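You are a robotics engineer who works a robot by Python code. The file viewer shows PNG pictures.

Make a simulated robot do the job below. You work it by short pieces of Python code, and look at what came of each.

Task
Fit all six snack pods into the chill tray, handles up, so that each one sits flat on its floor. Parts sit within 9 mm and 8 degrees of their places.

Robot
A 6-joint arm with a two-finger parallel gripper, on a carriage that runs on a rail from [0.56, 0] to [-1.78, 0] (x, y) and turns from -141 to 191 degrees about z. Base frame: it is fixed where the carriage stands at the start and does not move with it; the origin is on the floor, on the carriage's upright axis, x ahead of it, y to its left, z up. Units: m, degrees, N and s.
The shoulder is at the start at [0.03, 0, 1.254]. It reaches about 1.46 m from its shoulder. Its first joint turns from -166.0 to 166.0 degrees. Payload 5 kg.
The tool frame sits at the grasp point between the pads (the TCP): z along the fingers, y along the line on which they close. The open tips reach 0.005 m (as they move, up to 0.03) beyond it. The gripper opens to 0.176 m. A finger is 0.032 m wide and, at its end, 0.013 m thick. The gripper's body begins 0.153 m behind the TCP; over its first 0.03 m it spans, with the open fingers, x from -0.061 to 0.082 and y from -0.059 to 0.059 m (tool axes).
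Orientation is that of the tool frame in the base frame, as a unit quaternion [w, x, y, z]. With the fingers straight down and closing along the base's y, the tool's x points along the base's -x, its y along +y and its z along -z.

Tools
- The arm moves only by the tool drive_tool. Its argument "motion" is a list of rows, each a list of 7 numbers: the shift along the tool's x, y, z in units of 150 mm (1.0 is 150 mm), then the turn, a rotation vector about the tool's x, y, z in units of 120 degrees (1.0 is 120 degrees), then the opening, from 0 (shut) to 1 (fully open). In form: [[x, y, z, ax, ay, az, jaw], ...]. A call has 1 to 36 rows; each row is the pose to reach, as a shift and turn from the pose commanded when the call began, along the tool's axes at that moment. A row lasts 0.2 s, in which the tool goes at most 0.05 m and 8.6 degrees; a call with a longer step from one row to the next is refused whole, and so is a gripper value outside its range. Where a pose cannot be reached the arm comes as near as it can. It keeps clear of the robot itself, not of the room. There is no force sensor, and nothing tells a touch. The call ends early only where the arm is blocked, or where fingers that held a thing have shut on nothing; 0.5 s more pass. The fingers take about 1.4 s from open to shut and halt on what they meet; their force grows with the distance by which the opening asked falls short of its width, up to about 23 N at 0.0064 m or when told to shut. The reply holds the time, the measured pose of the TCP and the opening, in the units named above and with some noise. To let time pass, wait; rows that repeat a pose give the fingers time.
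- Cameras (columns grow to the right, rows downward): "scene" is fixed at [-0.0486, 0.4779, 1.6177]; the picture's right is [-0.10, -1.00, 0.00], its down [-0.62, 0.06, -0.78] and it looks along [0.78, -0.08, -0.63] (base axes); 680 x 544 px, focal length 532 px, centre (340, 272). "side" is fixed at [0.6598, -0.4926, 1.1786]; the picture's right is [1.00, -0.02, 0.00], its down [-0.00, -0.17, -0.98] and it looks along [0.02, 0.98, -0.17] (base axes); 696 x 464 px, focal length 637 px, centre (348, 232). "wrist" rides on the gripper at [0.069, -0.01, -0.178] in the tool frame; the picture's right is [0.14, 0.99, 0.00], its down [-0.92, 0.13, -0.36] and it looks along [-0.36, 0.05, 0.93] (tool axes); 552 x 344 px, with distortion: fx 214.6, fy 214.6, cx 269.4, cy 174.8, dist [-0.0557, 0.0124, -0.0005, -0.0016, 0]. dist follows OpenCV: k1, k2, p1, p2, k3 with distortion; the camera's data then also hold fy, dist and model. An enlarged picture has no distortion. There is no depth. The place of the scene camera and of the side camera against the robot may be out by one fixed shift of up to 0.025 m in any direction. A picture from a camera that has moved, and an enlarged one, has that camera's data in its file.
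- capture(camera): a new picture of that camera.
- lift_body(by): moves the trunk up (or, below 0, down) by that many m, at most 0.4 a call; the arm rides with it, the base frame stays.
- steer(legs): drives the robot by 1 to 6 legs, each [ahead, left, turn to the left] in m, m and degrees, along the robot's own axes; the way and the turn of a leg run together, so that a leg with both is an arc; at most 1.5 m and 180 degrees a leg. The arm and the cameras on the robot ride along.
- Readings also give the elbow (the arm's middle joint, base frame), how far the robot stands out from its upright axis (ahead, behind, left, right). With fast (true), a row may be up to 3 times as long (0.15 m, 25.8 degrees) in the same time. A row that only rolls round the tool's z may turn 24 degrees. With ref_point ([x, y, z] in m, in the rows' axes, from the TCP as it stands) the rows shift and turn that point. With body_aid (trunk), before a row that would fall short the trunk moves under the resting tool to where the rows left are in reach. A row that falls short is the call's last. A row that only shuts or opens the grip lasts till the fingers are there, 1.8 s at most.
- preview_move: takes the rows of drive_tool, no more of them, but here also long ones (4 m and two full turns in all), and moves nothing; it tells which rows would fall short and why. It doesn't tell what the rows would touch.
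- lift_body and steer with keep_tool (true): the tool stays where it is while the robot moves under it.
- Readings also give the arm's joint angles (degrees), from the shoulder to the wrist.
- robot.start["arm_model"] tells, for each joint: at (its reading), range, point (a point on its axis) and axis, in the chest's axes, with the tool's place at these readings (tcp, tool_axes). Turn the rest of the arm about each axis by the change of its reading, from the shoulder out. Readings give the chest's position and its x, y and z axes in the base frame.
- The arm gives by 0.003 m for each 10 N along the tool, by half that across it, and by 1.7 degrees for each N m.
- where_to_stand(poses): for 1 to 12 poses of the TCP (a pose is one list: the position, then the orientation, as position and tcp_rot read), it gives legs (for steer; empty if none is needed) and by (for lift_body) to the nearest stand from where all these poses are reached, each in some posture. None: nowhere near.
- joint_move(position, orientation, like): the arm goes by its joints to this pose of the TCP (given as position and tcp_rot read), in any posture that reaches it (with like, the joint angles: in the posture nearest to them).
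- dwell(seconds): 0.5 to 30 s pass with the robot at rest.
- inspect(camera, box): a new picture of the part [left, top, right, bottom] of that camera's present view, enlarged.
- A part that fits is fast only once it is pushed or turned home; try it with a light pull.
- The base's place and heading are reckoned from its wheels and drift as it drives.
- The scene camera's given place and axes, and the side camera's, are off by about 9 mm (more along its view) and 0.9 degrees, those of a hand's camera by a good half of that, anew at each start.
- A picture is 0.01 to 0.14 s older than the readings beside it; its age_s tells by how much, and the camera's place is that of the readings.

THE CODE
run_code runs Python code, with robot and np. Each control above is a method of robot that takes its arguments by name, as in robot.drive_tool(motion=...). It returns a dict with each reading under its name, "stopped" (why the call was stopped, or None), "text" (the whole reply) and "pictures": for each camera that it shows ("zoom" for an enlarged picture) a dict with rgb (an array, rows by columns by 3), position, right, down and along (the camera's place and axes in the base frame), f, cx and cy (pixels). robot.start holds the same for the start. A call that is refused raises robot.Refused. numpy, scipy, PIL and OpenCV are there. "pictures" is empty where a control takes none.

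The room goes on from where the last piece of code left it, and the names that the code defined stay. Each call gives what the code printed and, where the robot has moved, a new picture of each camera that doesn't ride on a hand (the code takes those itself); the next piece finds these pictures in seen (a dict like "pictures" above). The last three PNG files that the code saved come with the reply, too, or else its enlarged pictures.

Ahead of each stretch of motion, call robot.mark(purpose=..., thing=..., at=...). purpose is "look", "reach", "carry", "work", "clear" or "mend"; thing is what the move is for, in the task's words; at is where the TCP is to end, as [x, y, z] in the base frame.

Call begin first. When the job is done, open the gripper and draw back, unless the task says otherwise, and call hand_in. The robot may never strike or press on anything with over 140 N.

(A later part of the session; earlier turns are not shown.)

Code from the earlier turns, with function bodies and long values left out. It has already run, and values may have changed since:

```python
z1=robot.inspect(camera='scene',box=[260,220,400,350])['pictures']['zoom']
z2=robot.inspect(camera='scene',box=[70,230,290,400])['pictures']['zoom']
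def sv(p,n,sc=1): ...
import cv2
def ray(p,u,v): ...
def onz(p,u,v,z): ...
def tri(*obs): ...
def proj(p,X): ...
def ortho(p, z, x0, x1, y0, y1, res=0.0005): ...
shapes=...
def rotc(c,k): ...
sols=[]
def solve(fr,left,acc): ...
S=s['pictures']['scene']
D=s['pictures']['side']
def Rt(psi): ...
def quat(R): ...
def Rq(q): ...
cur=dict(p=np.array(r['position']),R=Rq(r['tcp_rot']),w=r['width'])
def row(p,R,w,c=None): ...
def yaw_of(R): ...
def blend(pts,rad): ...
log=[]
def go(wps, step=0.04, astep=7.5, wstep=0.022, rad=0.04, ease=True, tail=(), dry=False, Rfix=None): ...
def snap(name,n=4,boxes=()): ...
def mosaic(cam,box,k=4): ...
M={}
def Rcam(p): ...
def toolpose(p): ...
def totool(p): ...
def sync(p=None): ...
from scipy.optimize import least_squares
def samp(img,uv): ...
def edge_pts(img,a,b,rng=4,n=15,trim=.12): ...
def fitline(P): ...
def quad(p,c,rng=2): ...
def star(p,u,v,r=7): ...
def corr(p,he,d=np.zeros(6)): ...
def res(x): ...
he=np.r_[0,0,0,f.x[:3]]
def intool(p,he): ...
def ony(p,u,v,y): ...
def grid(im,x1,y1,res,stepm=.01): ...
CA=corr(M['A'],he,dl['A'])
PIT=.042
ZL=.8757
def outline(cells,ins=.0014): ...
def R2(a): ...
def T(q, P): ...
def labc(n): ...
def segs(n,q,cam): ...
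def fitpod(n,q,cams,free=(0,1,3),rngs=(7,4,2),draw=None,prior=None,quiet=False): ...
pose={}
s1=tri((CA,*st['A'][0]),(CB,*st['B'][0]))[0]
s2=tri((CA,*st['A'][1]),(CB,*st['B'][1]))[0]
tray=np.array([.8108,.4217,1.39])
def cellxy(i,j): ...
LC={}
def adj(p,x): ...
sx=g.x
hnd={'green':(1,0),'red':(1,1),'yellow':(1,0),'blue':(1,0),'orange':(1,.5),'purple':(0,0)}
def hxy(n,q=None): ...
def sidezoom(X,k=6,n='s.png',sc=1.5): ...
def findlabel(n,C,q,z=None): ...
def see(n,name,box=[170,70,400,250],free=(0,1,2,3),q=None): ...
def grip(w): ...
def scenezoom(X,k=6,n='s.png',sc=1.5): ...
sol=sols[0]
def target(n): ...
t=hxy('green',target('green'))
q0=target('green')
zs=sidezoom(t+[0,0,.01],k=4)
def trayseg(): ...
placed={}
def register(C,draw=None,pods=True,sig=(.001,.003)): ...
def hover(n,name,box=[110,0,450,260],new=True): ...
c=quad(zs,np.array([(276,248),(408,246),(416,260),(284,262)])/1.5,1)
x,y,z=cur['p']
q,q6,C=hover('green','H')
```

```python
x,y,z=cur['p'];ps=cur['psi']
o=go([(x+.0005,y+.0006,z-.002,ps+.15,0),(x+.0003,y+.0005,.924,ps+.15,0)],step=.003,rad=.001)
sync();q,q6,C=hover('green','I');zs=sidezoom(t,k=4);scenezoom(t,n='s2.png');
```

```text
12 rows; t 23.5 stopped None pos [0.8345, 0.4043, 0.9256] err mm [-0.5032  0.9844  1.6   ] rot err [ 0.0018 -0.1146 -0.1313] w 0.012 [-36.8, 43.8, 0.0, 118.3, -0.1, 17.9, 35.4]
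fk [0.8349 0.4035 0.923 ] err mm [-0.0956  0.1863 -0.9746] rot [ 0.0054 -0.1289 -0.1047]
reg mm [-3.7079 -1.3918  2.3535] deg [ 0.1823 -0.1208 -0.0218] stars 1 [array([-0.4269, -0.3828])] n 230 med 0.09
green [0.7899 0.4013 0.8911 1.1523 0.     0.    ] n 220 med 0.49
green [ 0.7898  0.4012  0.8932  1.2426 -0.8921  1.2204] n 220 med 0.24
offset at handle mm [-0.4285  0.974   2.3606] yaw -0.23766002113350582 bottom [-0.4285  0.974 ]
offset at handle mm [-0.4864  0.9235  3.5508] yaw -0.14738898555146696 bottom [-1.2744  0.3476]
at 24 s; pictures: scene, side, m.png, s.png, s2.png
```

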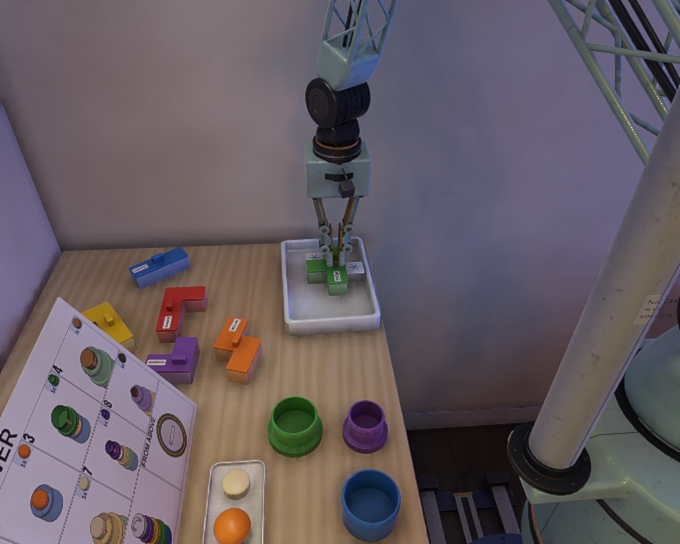

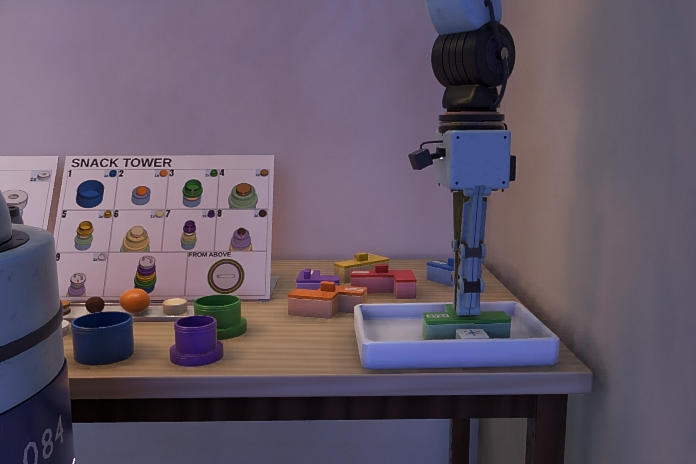

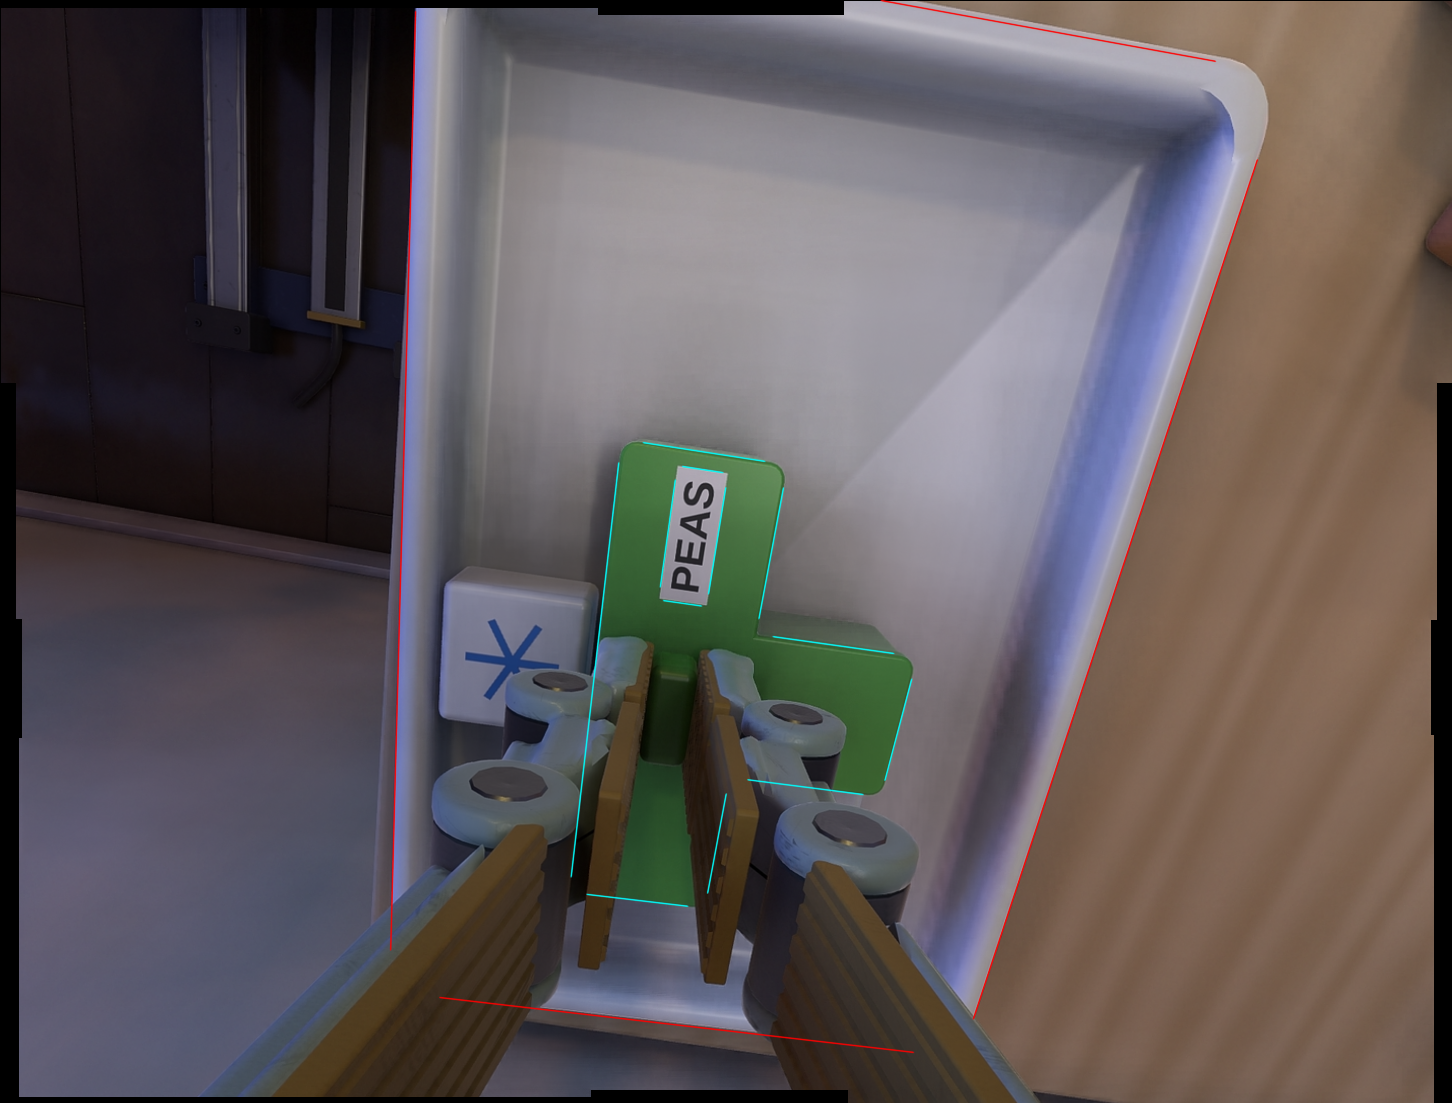

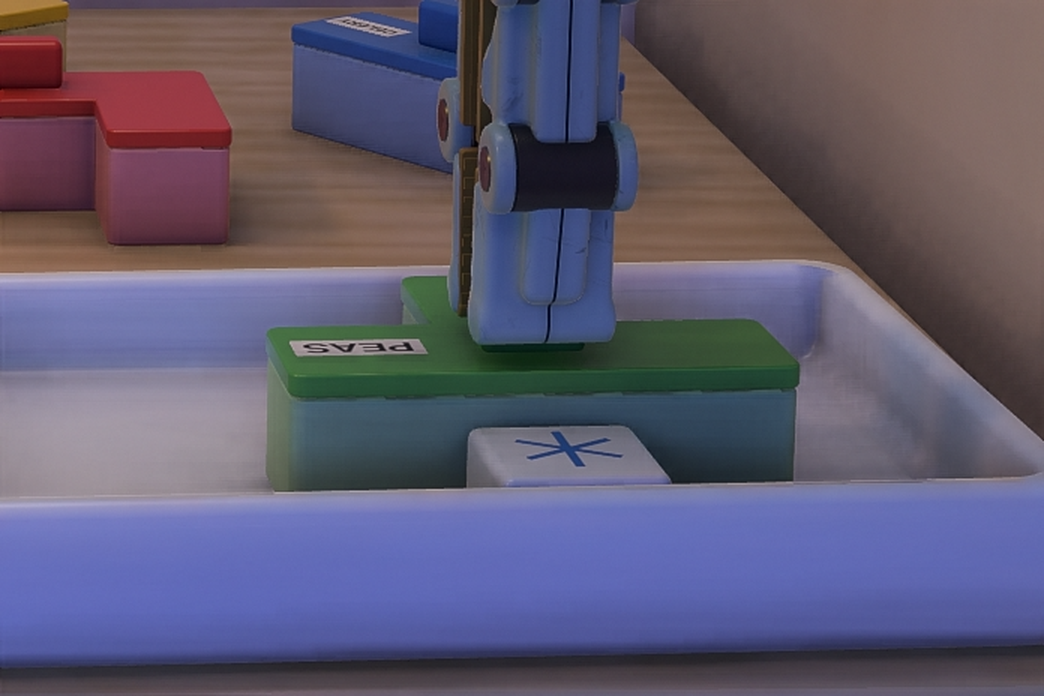

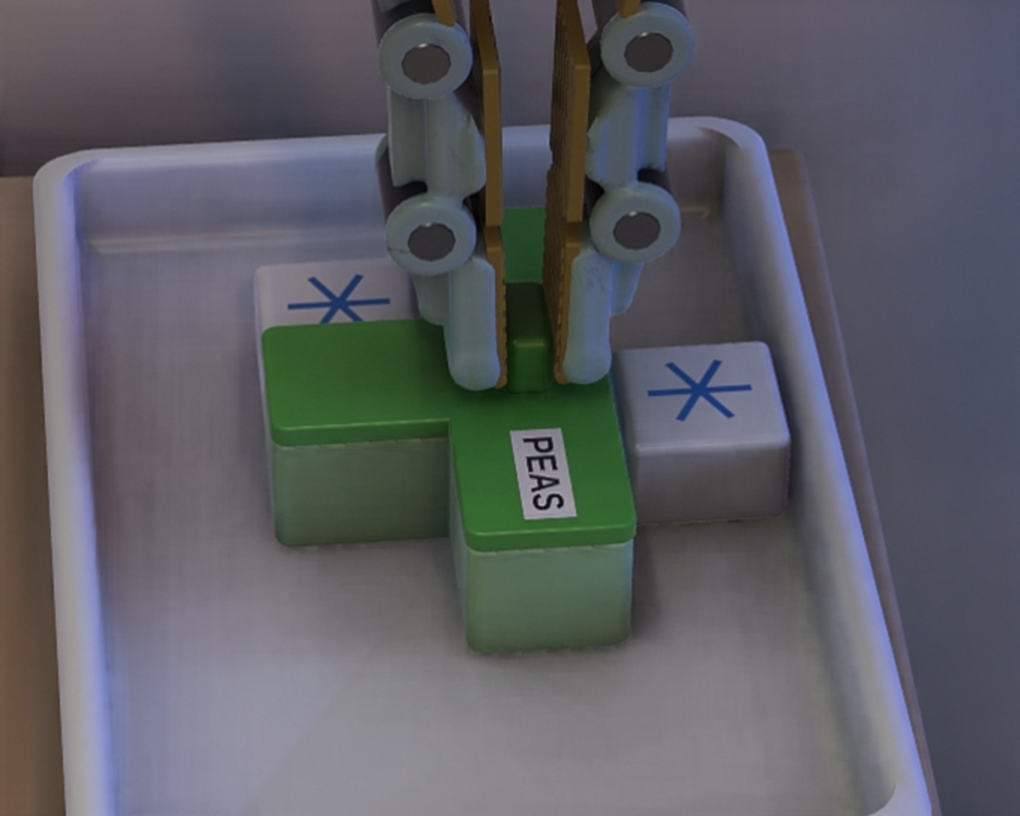

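```python
def qc(p,c,r=2):
    c=quad(p,c,r);h_=np.cross(np.cross([*c[0],1],[*c[2],1]),np.cross([*c[1],1],[*c[3],1]));return h_[:2]/h_[2]
ob=[(z1,s1,star(z1,442,196,5)),(z1,s2,star(z1,275,157,5)),
(z2,LC['green'],qc(z2,[(573,175),(591,175),(589,207),(571,207)])),(z2,LC['red'],qc(z2,[(296,277),(315,276),(307,313),(287,314)])),
(z2,LC['orange'],qc(z2,[(510,283),(528,287),(509,323),(491,319)])),(z2,LC['blue'],qc(z2,[(191,131),(236,115),(243,124),(198,140)]))]
g=least_squares(lambda x:np.r_[np.concatenate([proj(adj(p,x),X)[0]-u for p,X,u in ob]),x/.04],np.zeros(6));cx_=g.x;print(cx_,g.fun)
def fixzoom(cam,X,k=6):
    B,xx=(S,cx_) if cam=='scene' else (D,sx);H,Wd=B['rgb'].shape[:2]
    u,v=proj(adj(B,xx),X)[0];w,h_=Wd/k,H/k
    return adj(robot.inspect(camera=cam,box=[int(u-w/2),int(v-h_/2),int(u+w/2),int(v+h_/2)])['pictures']['zoom'],xx)
def fixfit(n,q,free=(0,1,2,3)):
    X=hxy(n,q);a=fixzoom('scene',X);b=fixzoom('side',X)
    q=fitpod(n,q,[a,b],free=free,rngs=(7,4,2,2))
    ims=[]
    for c in(a,b):
        im=c['rgb'].copy();fitpod(n,q,[c],rngs=(),draw=im,quiet=True);ims.append(cv2.copyMakeBorder(im,0,544-im.shape[0],0,0,0))
    sv(np.hstack(ims),'fx.png',1.3)
    t=target(n);print('FIX offset mm',(hxy(n,q)-hxy(n,t))*1000,'yaw',q[3]-t[3],'tilt',fitpod(n,q,[a,b],free=range(6),rngs=(4,2),quiet=True)[4:]);return q
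qf=fixfit('green',q)
import inspect as _i
def register(C,draw=None,pods=True,sig=(.002,.003),_old=register):
    return _old(_old(adj(C,np.array([-.0015,-.0005,.001,0,0,0])),None,pods,sig),draw,pods,sig)
q,q6,C=hover('green','I',new=False)
```

```text
[-0.0114  0.0099 -0.0099 -0.0173  0.017   0.0051] [ 0.0038  0.0539  0.0004 -0.1298  0.055   0.0957  0.0249 -0.0745 -0.0819  0.0113 -0.0026  0.076  -0.2862  0.2467 -0.2487 -0.4335  0.4261  0.1266]
green [0.7907 0.4012 0.8898 1.3771 0.     0.    ] n 309 med 0.88
FIX offset mm [0.4285 0.9802 1.0565] yaw -0.012948790293337842 tilt [0.8336 0.0786]
reg mm [-2.3787 -0.9597  1.3218] deg [ 0.1989 -0.1571 -0.0278] stars 1 [array([-0.3956, -0.2773])] n 227 med 0.14
reg mm [-0.7508 -0.684  -0.6061] deg [ 0.1982 -0.2684 -0.1609] stars 1 [array([-0.168 , -0.5588])] n 229 med 0.25
green [0.7901 0.4013 0.891  1.0042 0.     0.    ] n 220 med 0.32
green [ 0.7901  0.4012  0.8928  1.0801 -0.7029  0.9404] n 220 med 0.25
offset at handle mm [-0.2378  0.8197  2.295 ] yaw -0.385785246159265 bottom [-0.2378  0.8197]
offset at handle mm [-0.2591  0.7541  3.366 ] yaw -0.30986694037932705 bottom [-0.8664  0.3002]
at 24 s; pictures: fx.png, m.png
```

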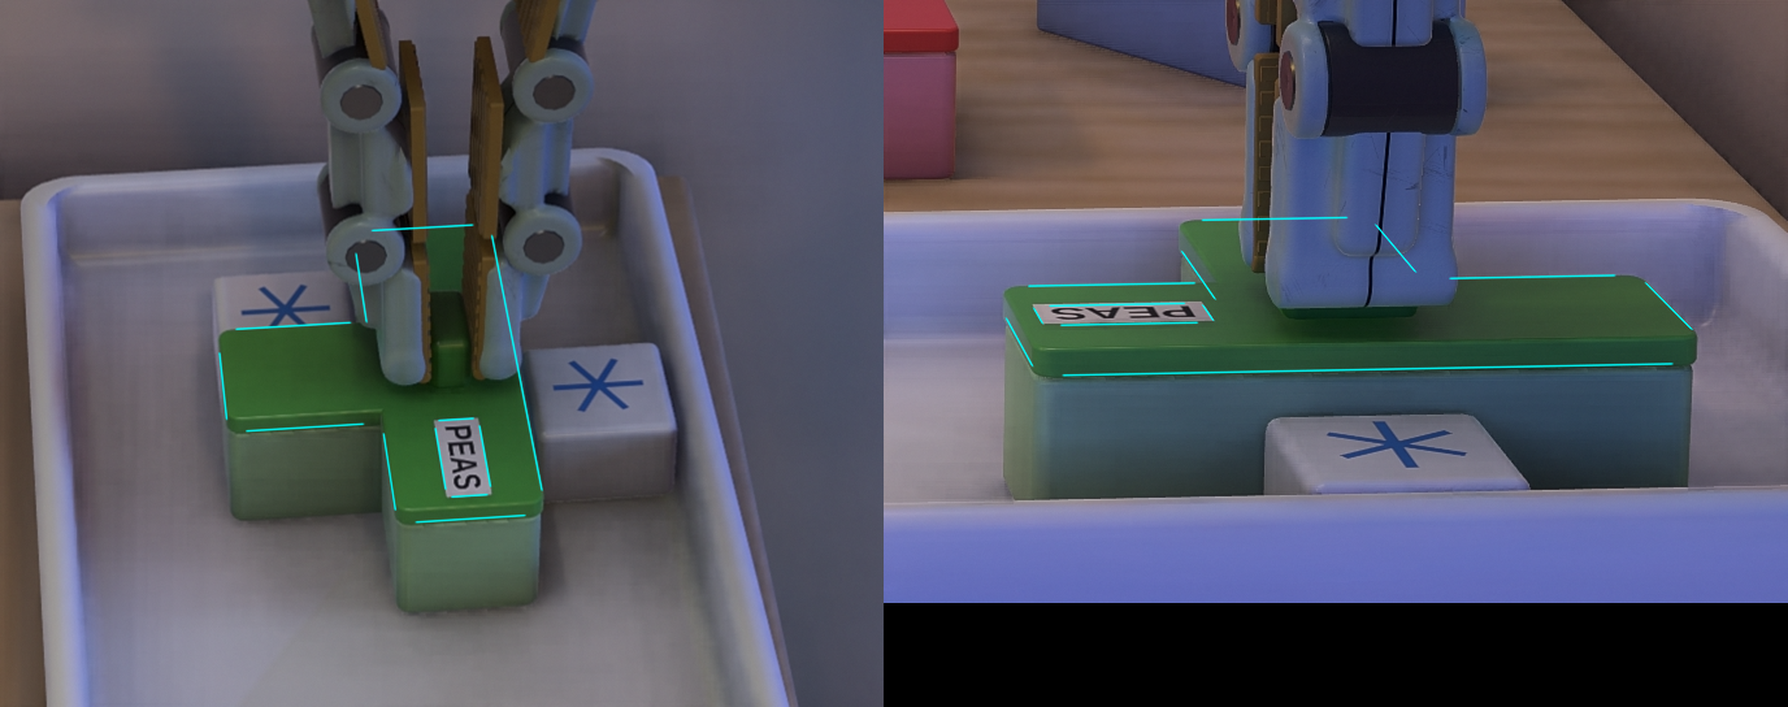

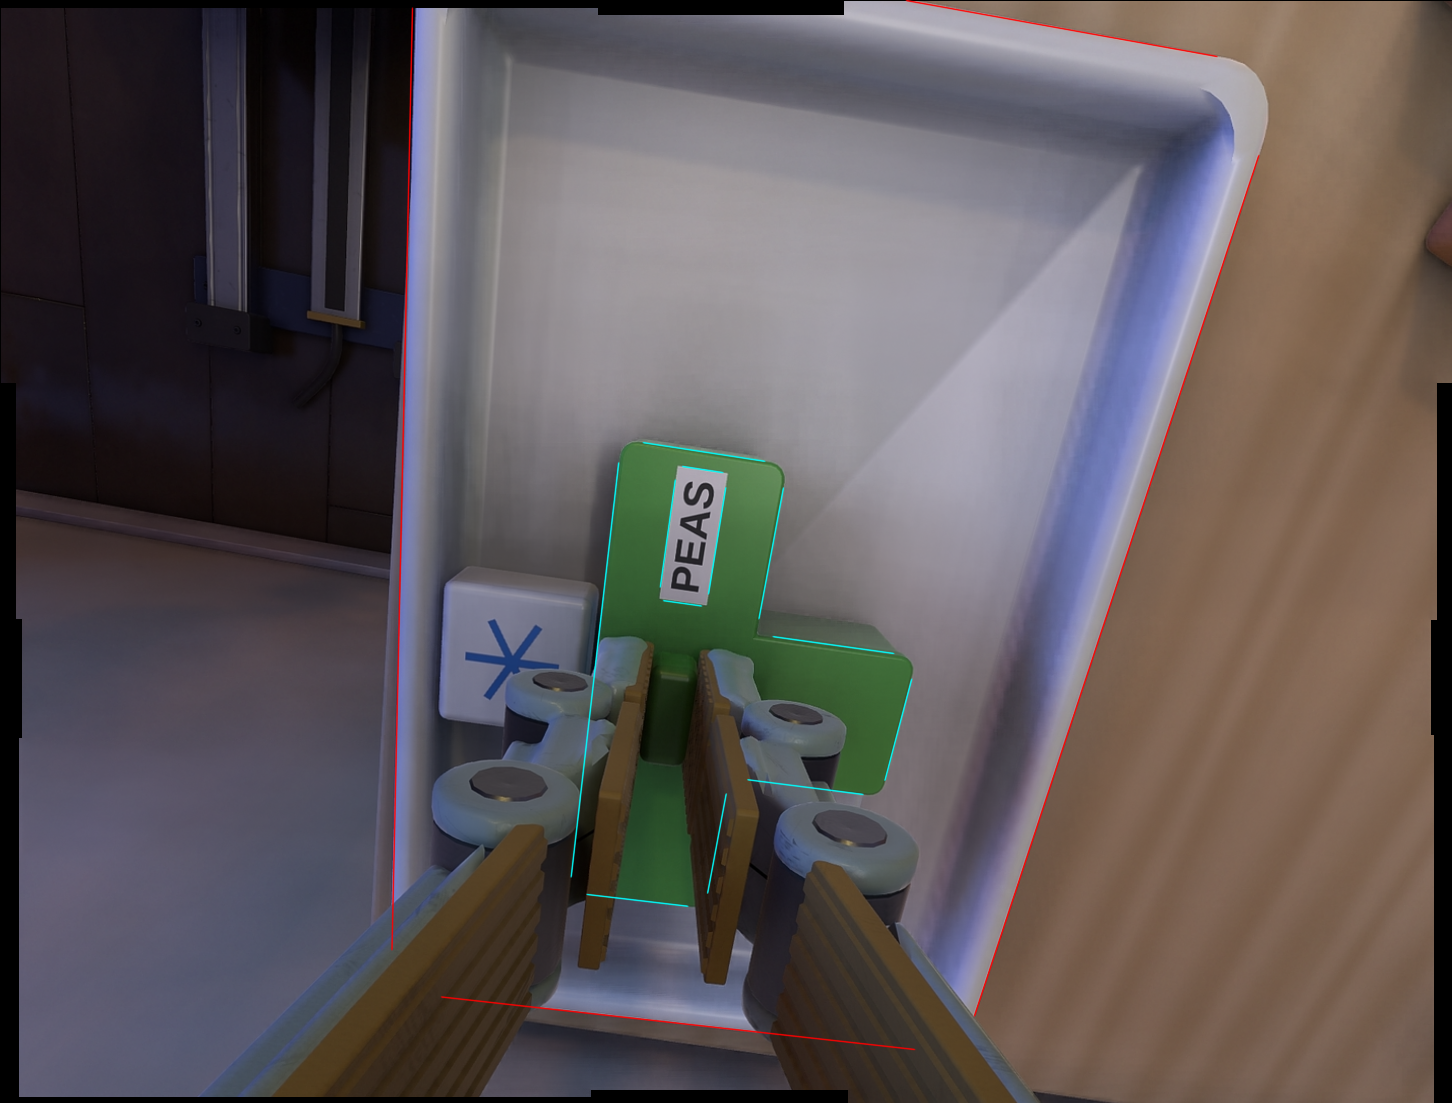

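```python
names={'green':'green snack pod (peas)','red':'red snack pod (berries)','blue':'blue snack pod (celery)','orange':'orange snack pod (melon)','purple':'purple snack pod (raisins)','yellow':'yellow snack pod'}
def release(n,d=(0,0,0)):
    p=cur['p']+np.array(d)
    robot.mark(purpose='clear',thing=names[n],at=list(map(float,p)))
    rows=([row(p,cur['R'],0)] if np.any(d) else [])+[row(p,cur['R'],.045)]
    o=robot.drive_tool(motion=rows);cur.update(p=p,w=.045);log.append(o);print('released',o['t'],o['width'],o['stopped'])
release('green',(0,-.0006,-.0007))
qf=fixfit('green',qf)
h=hxy('red');x,y,z=cur['p'];ps=cur['psi'];print(h)
robot.mark(purpose='reach',thing=names['red'],at=[h[0],h[1],.911])
o=go([(x,y,.975,ps,.05),(h[0],h[1],.975,pose['red'][3],.06),(h[0],h[1],.938,pose['red'][3],.06)],step=.034,rad=.03)
sync()
placed['green']=fixfit('green',qf)
pose['red'],C=see('red','J',box=[110,0,450,260])
```

```text
released 24.4 0.045 None
green [0.7908 0.4011 0.8897 1.6677 0.     0.    ] n 304 med 0.72
FIX offset mm [0.4982 1.1539 0.9613] yaw 0.2776549542528681 tilt [0.724  0.0827]
[0.7354 0.7374 0.8757]
14 rows; t 27.9 stopped None pos [0.7346, 0.7385, 0.9388] err mm [-0.7845  1.1498  0.8   ] rot err [ 0.1148  0.1144 -0.1098] w 0.0606 [-59.2, 51.8, 0.0, 91.4, 0.2, 36.8, 59.5]
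fk [0.7351 0.7389 0.9374] err mm [-0.3229  1.5393 -0.6111] rot [0.2102 0.0976 0.0113]
green [0.7906 0.4012 0.8897 1.5228 0.     0.    ] n 331 med 0.7
FIX offset mm [0.2865 1.0719 1.013 ] yaw 0.13280529273430908 tilt [ 0.5918 -0.316 ]
red [ 0.6923  0.6964  0.8752 -0.1406  0.      0.    ] n 208 med 0.2
handle [0.7344 0.7383 0.8752]
at 28 s; pictures: scene, side, fx.png, m.png
```

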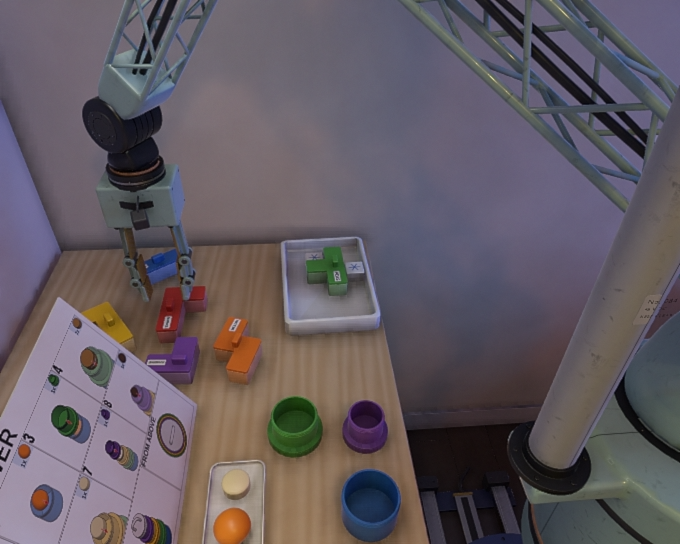

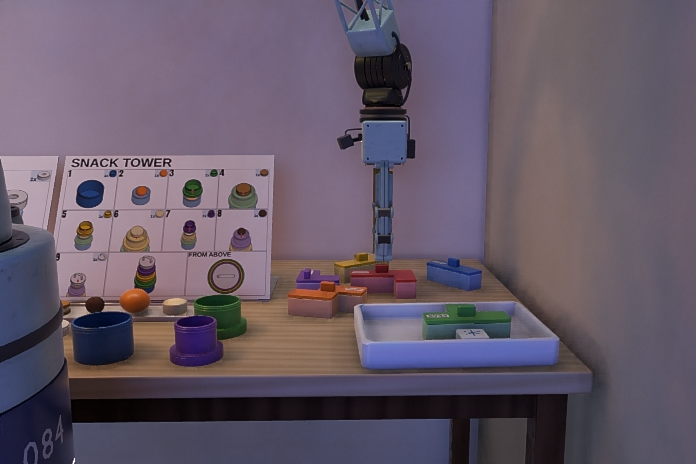

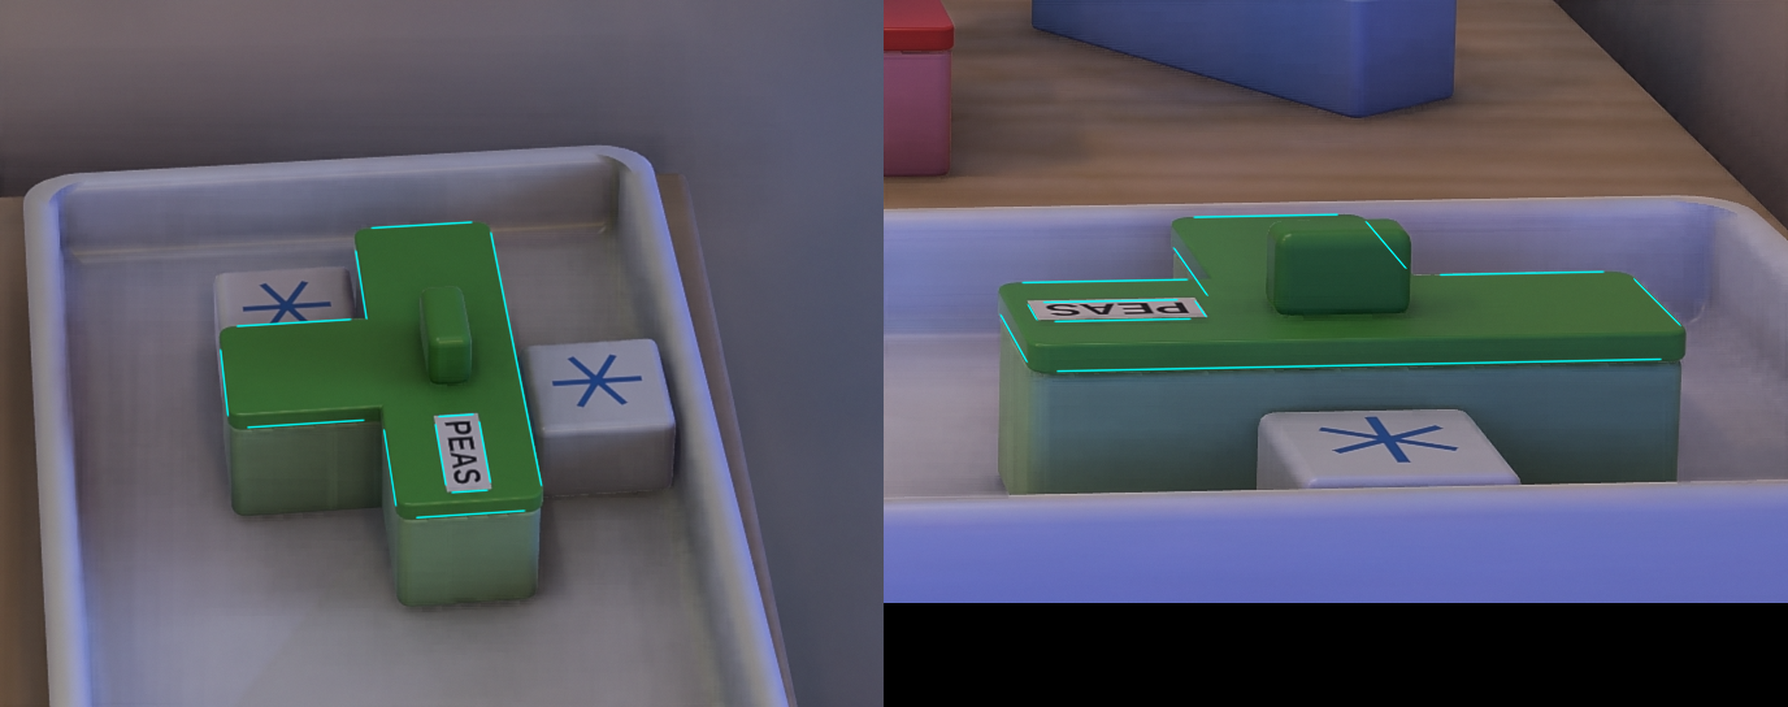

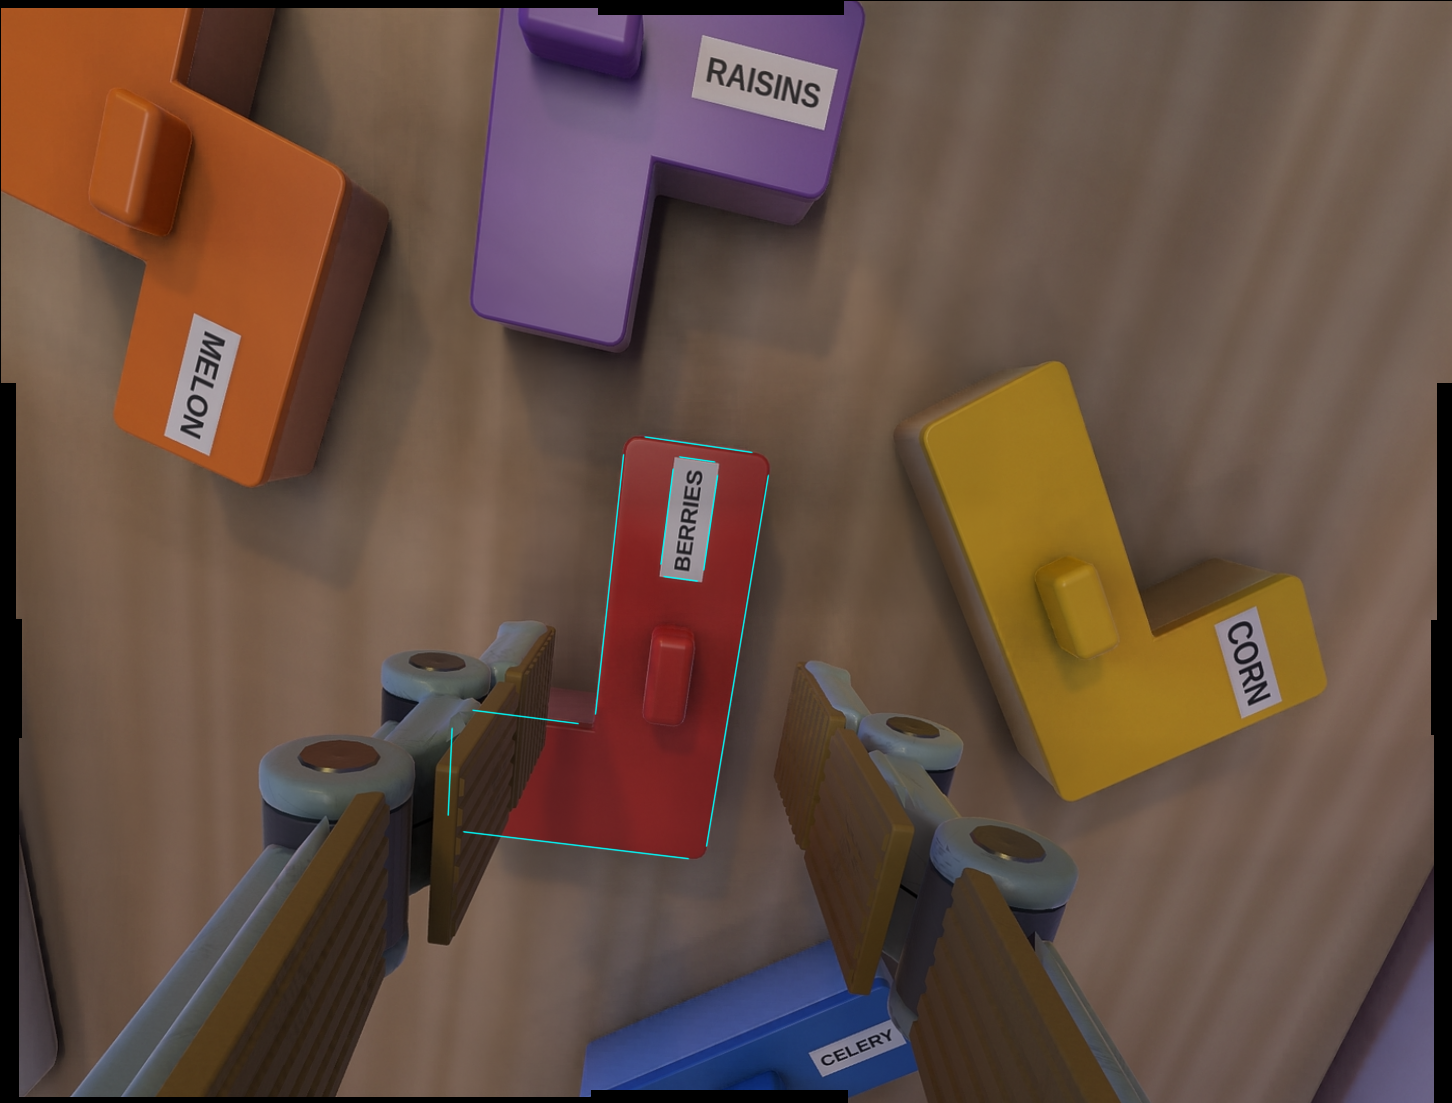

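```python
names['yellow']='yellow snack pod (corn)'
def target(n):
    k,c=sol[n];o_=np.array(c[0])-np.array(rotc(shapes[n],k)[0])
    return np.r_[cellxy(*o_),ZL+.014,tray[2]+90*k,0,0]
CJ=C
for n,uv in[('yellow',(1086,607)),('orange',(122,157)),('red',(668,678))]:
    k=fitpod(n,findlabel(n,CJ,pose[n]),[CJ],rngs=(12,7,4,2));X=onz(CJ,*uv,ZL+.014);print(n,R2(-k[3])@(X-k[:3])[:2]/PIT)
X=onz(CA,1336,104,ZL+.014);print('purple',R2(-pose['purple'][3])@(X-pose['purple'][:3])[:2]/PIT)
def pick(n,name,dpsi=0):
    a,R=toolpose(M[name]);h=hxy(n);d=h[:2]-a[:2];p=cur['p'][:2]+d;ps=cur['psi']+((pose[n][3]+dpsi-yaw_of(R)+180)%360-180)
    print('corr',d*1000,ps-cur['psi']);assert np.linalg.norm(d)<.006
    robot.mark(purpose='reach',thing=names[n],at=[p[0],p[1],.911])
    o=go([(p[0],p[1],.911,ps,.06)],step=.007,tail=(0,));sync()
    assert .008<o['width']<.016
def carry(n,psi,zc=.992,zh=.969,off=(.002,.0005),via=()):
    t=hxy(n,target(n))[:2]+off;x,y,z=cur['p']
    robot.mark(purpose='carry',thing=names[n],at=[t[0],t[1],.925])
    o=go([(x,y,zc,cur['psi'],0),*via,(t[0],t[1],zc,psi,0),(t[0],t[1],zh,psi,0)],step=.028,rad=.03);sync()
pick('red','J')
carry('red',1.5)
q,q6,C=hover('red','K');qf=fixfit('red',q)
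```

```text
yellow [ 0.6656  0.8224  0.8757 34.6181  0.      0.    ] n 237 med 0.5
yellow [0.9765 0.0079]
orange [  0.5824   0.5925   0.8757 -17.1333   0.       0.    ] n 126 med 0.34
orange [1.0028 0.5433]
red [ 0.6923  0.6964  0.8752 -0.1342  0.      0.    ] n 206 med 0.23
red [0.9733 0.9982]
purple [-0.0565  0.0101]
corr [-0.653  -0.5751] 0.08188620478517805
6 rows; t 30.5 stopped None pos [0.7347, 0.736, 0.911] err mm [-0.0315 -0.7751  0.    ] rot err [ 0.2292 -0.0003 -0.1916] w 0.0121 [-59.1, 53.4, 0.0, 91.7, 0.3, 34.7, 59.4]
fk [0.7353 0.7367 0.9106] err mm [ 0.5214 -0.0687 -0.3582] rot [ 0.3142  0.0687 -0.0758]
15 rows; t 34.0 stopped None pos [0.8718, 0.4858, 0.9698] err mm [-2.4532 -0.9097  0.8   ] rot err [ 0.1161 -0.1131 -0.125 ] w 0.0121 [-40.1, 43.8, 0.0, 106.9, 0.1, 29.1, 38.9]
fk [0.8717 0.488  0.9684] err mm [-2.516   1.3401 -0.5921] rot [ 0.1617 -0.088  -0.0384]
reg mm [ 0.5762 -0.7135 -0.1124] deg [-0.1366 -0.016   0.0348] stars 2 [array([0.2132, 0.3272]), array([ 0.2942, -0.0629])] n 211 med 0.08
reg mm [ 0.0083  0.1007 -0.0381] deg [-0.0205  0.0007 -0.0011] stars 2 [array([0.206 , 0.3163]), array([ 0.2744, -0.0571])] n 212 med 0.06
red [0.8302 0.4431 0.9342 2.3046 0.     0.    ] n 205 med 0.66
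red [0.8297 0.443  0.9338 1.7694 2.6103 1.1584] n 205 med 0.5
offset at handle mm [-1.7689  0.5094 44.516 ] yaw 0.9145895851675891 bottom [-1.7689  0.5094]
offset at handle mm [-1.818   0.0134 45.2563] yaw 0.379371289035209 bottom [-2.5657  1.6984]
red [0.8297 0.4427 0.9339 1.1156 0.     0.    ] n 326 med 0.62
FIX offset mm [-1.3533 -0.6922 44.2414] yaw -0.2743993925976147 tilt [ 0.4038 -0.0389]
at 34 s; pictures: scene, side, m.png, fx.png
```

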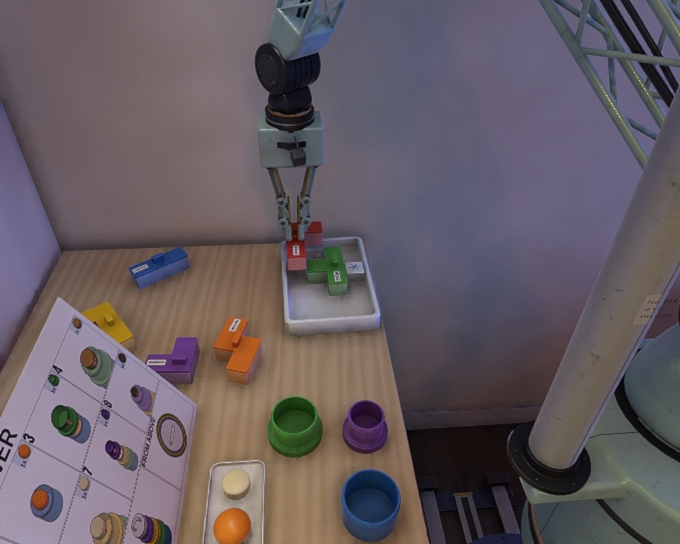

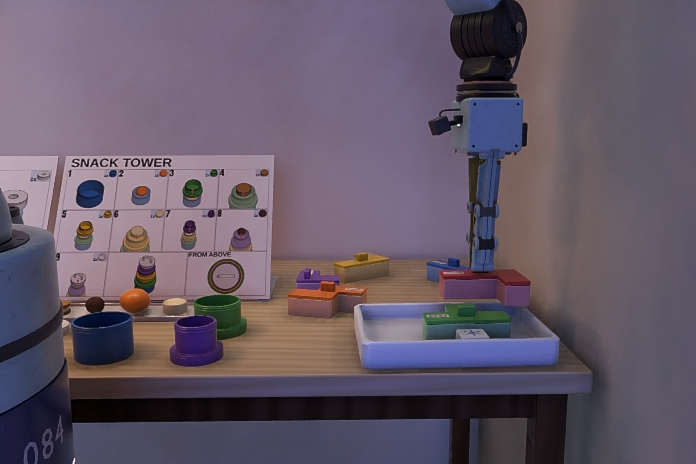

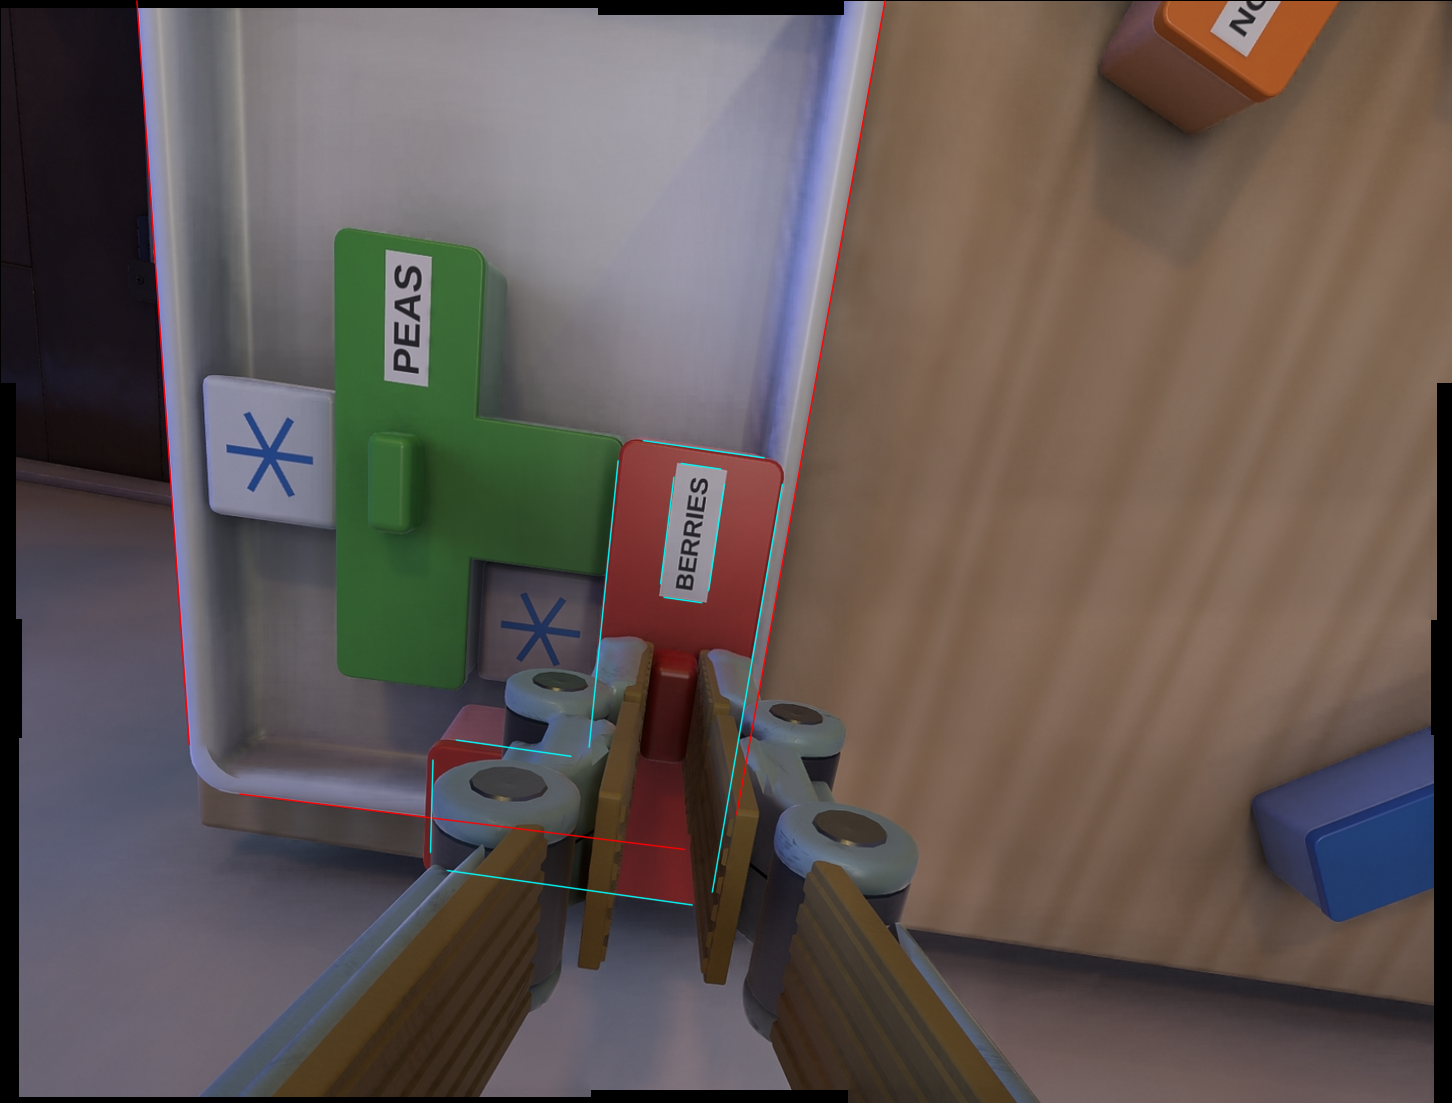

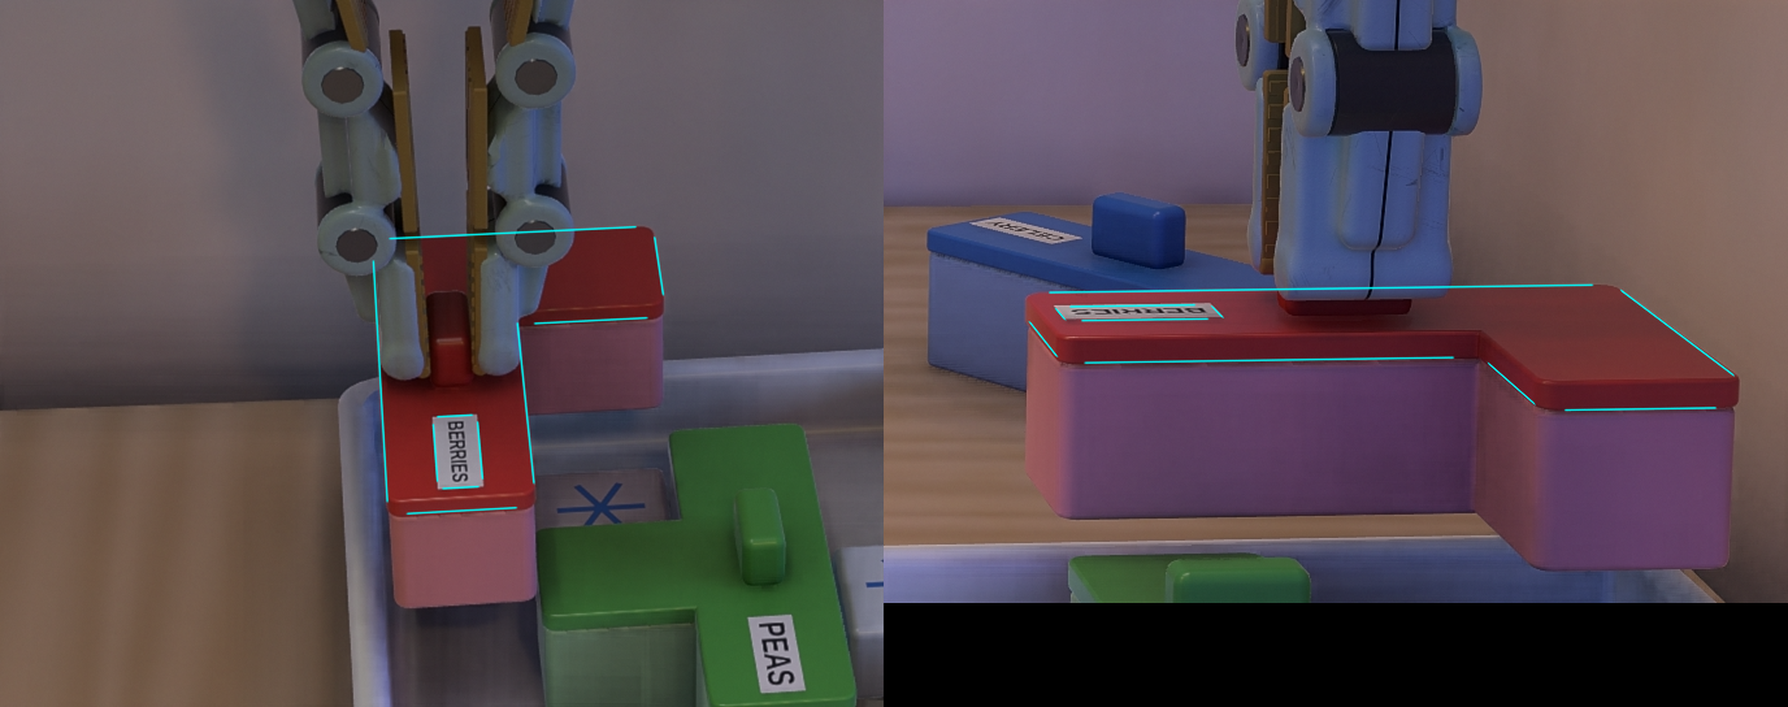

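```python
FM=np.zeros(M['K']['rgb'].shape[:2],np.uint8)
cv2.fillPoly(FM,[np.array([(596,636),(657,638),(645,760),(605,972),(560,1000),(540,1103),(200,1103),(432,870),(432,780),(505,745),(503,680),(595,665)]),np.array([(696,645),(757,652),(762,698),(847,708),(847,800),(920,835),(915,925),(1045,1103),(700,1103),(683,750)])],1)
FM=cv2.dilate(FM,np.ones((5,5)))>0
def hover(n,name,new=True,q=None):
    if new: M[name]=mosaic('wrist',[110,0,450,260],4)
    C=corr(M[name],he);im=C['rgb'].copy();C=register(C,im);C['mask']=FM
    a,R=toolpose(M[name])
    if q is None: q=target(n);q[2]=a[2]-.0345;q[:2]+=a[:2]-hxy(n,q)[:2]
    q=fitpod(n,findlabel(n,C,q),[C],rngs=(12,7,4,2),free=(0,1,2,3),quiet=True)
    t=target(n);print('WRIST offset mm',(hxy(n,q)-hxy(n,t))*1000,'yaw',q[3]-t[3])
    qf=fixfit(n,q);X=hxy(n,qf)
    qa=fitpod(n,qf,[C,fixzoom('scene',X),fixzoom('side',X)],rngs=(4,2,2),free=range(6),draw=im);sv(im,'m.png',.8)
    print('ALL offset mm',(hxy(n,qa)-hxy(n,t))*1000,'yaw',qa[3]-t[3],'tilt',qa[4:])
    return q,qf,qa,C
q,qf,qa,C=hover('red','K',new=False)
k=fitpod('green',placed['green'],[C]);print((hxy('green',k)-hxy('green',target('green')))*1000)
```

```text
reg mm [ 0.5762 -0.7135 -0.1124] deg [-0.1366 -0.016   0.0348] stars 2 [array([0.2132, 0.3272]), array([ 0.2942, -0.0629])] n 211 med 0.08
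reg mm [ 0.0083  0.1007 -0.0381] deg [-0.0205  0.0007 -0.0011] stars 2 [array([0.206 , 0.3163]), array([ 0.2744, -0.0571])] n 212 med 0.06
WRIST offset mm [-1.8591 -0.2447 45.1769] yaw -0.14645380624711724
red [0.8297 0.4427 0.9339 1.0824 0.     0.    ] n 329 med 0.62
FIX offset mm [-1.3907 -0.7185 44.2444] yaw -0.30763995053632787 tilt [ 0.4275 -0.0388]
red [ 0.8293  0.4431  0.9337  0.9902  0.1814 -0.0411] n 480 med 0.55
ALL offset mm [-1.6941 -0.4339 44.1684] yaw -0.3998480283300535 tilt [ 0.1814 -0.0411]
green [0.7907 0.4011 0.8897 1.5051 0.     0.    ] n 234 med 0.44
[0.3634 0.9676 0.013 ]
at 34 s; pictures: fx.png, m.png
```

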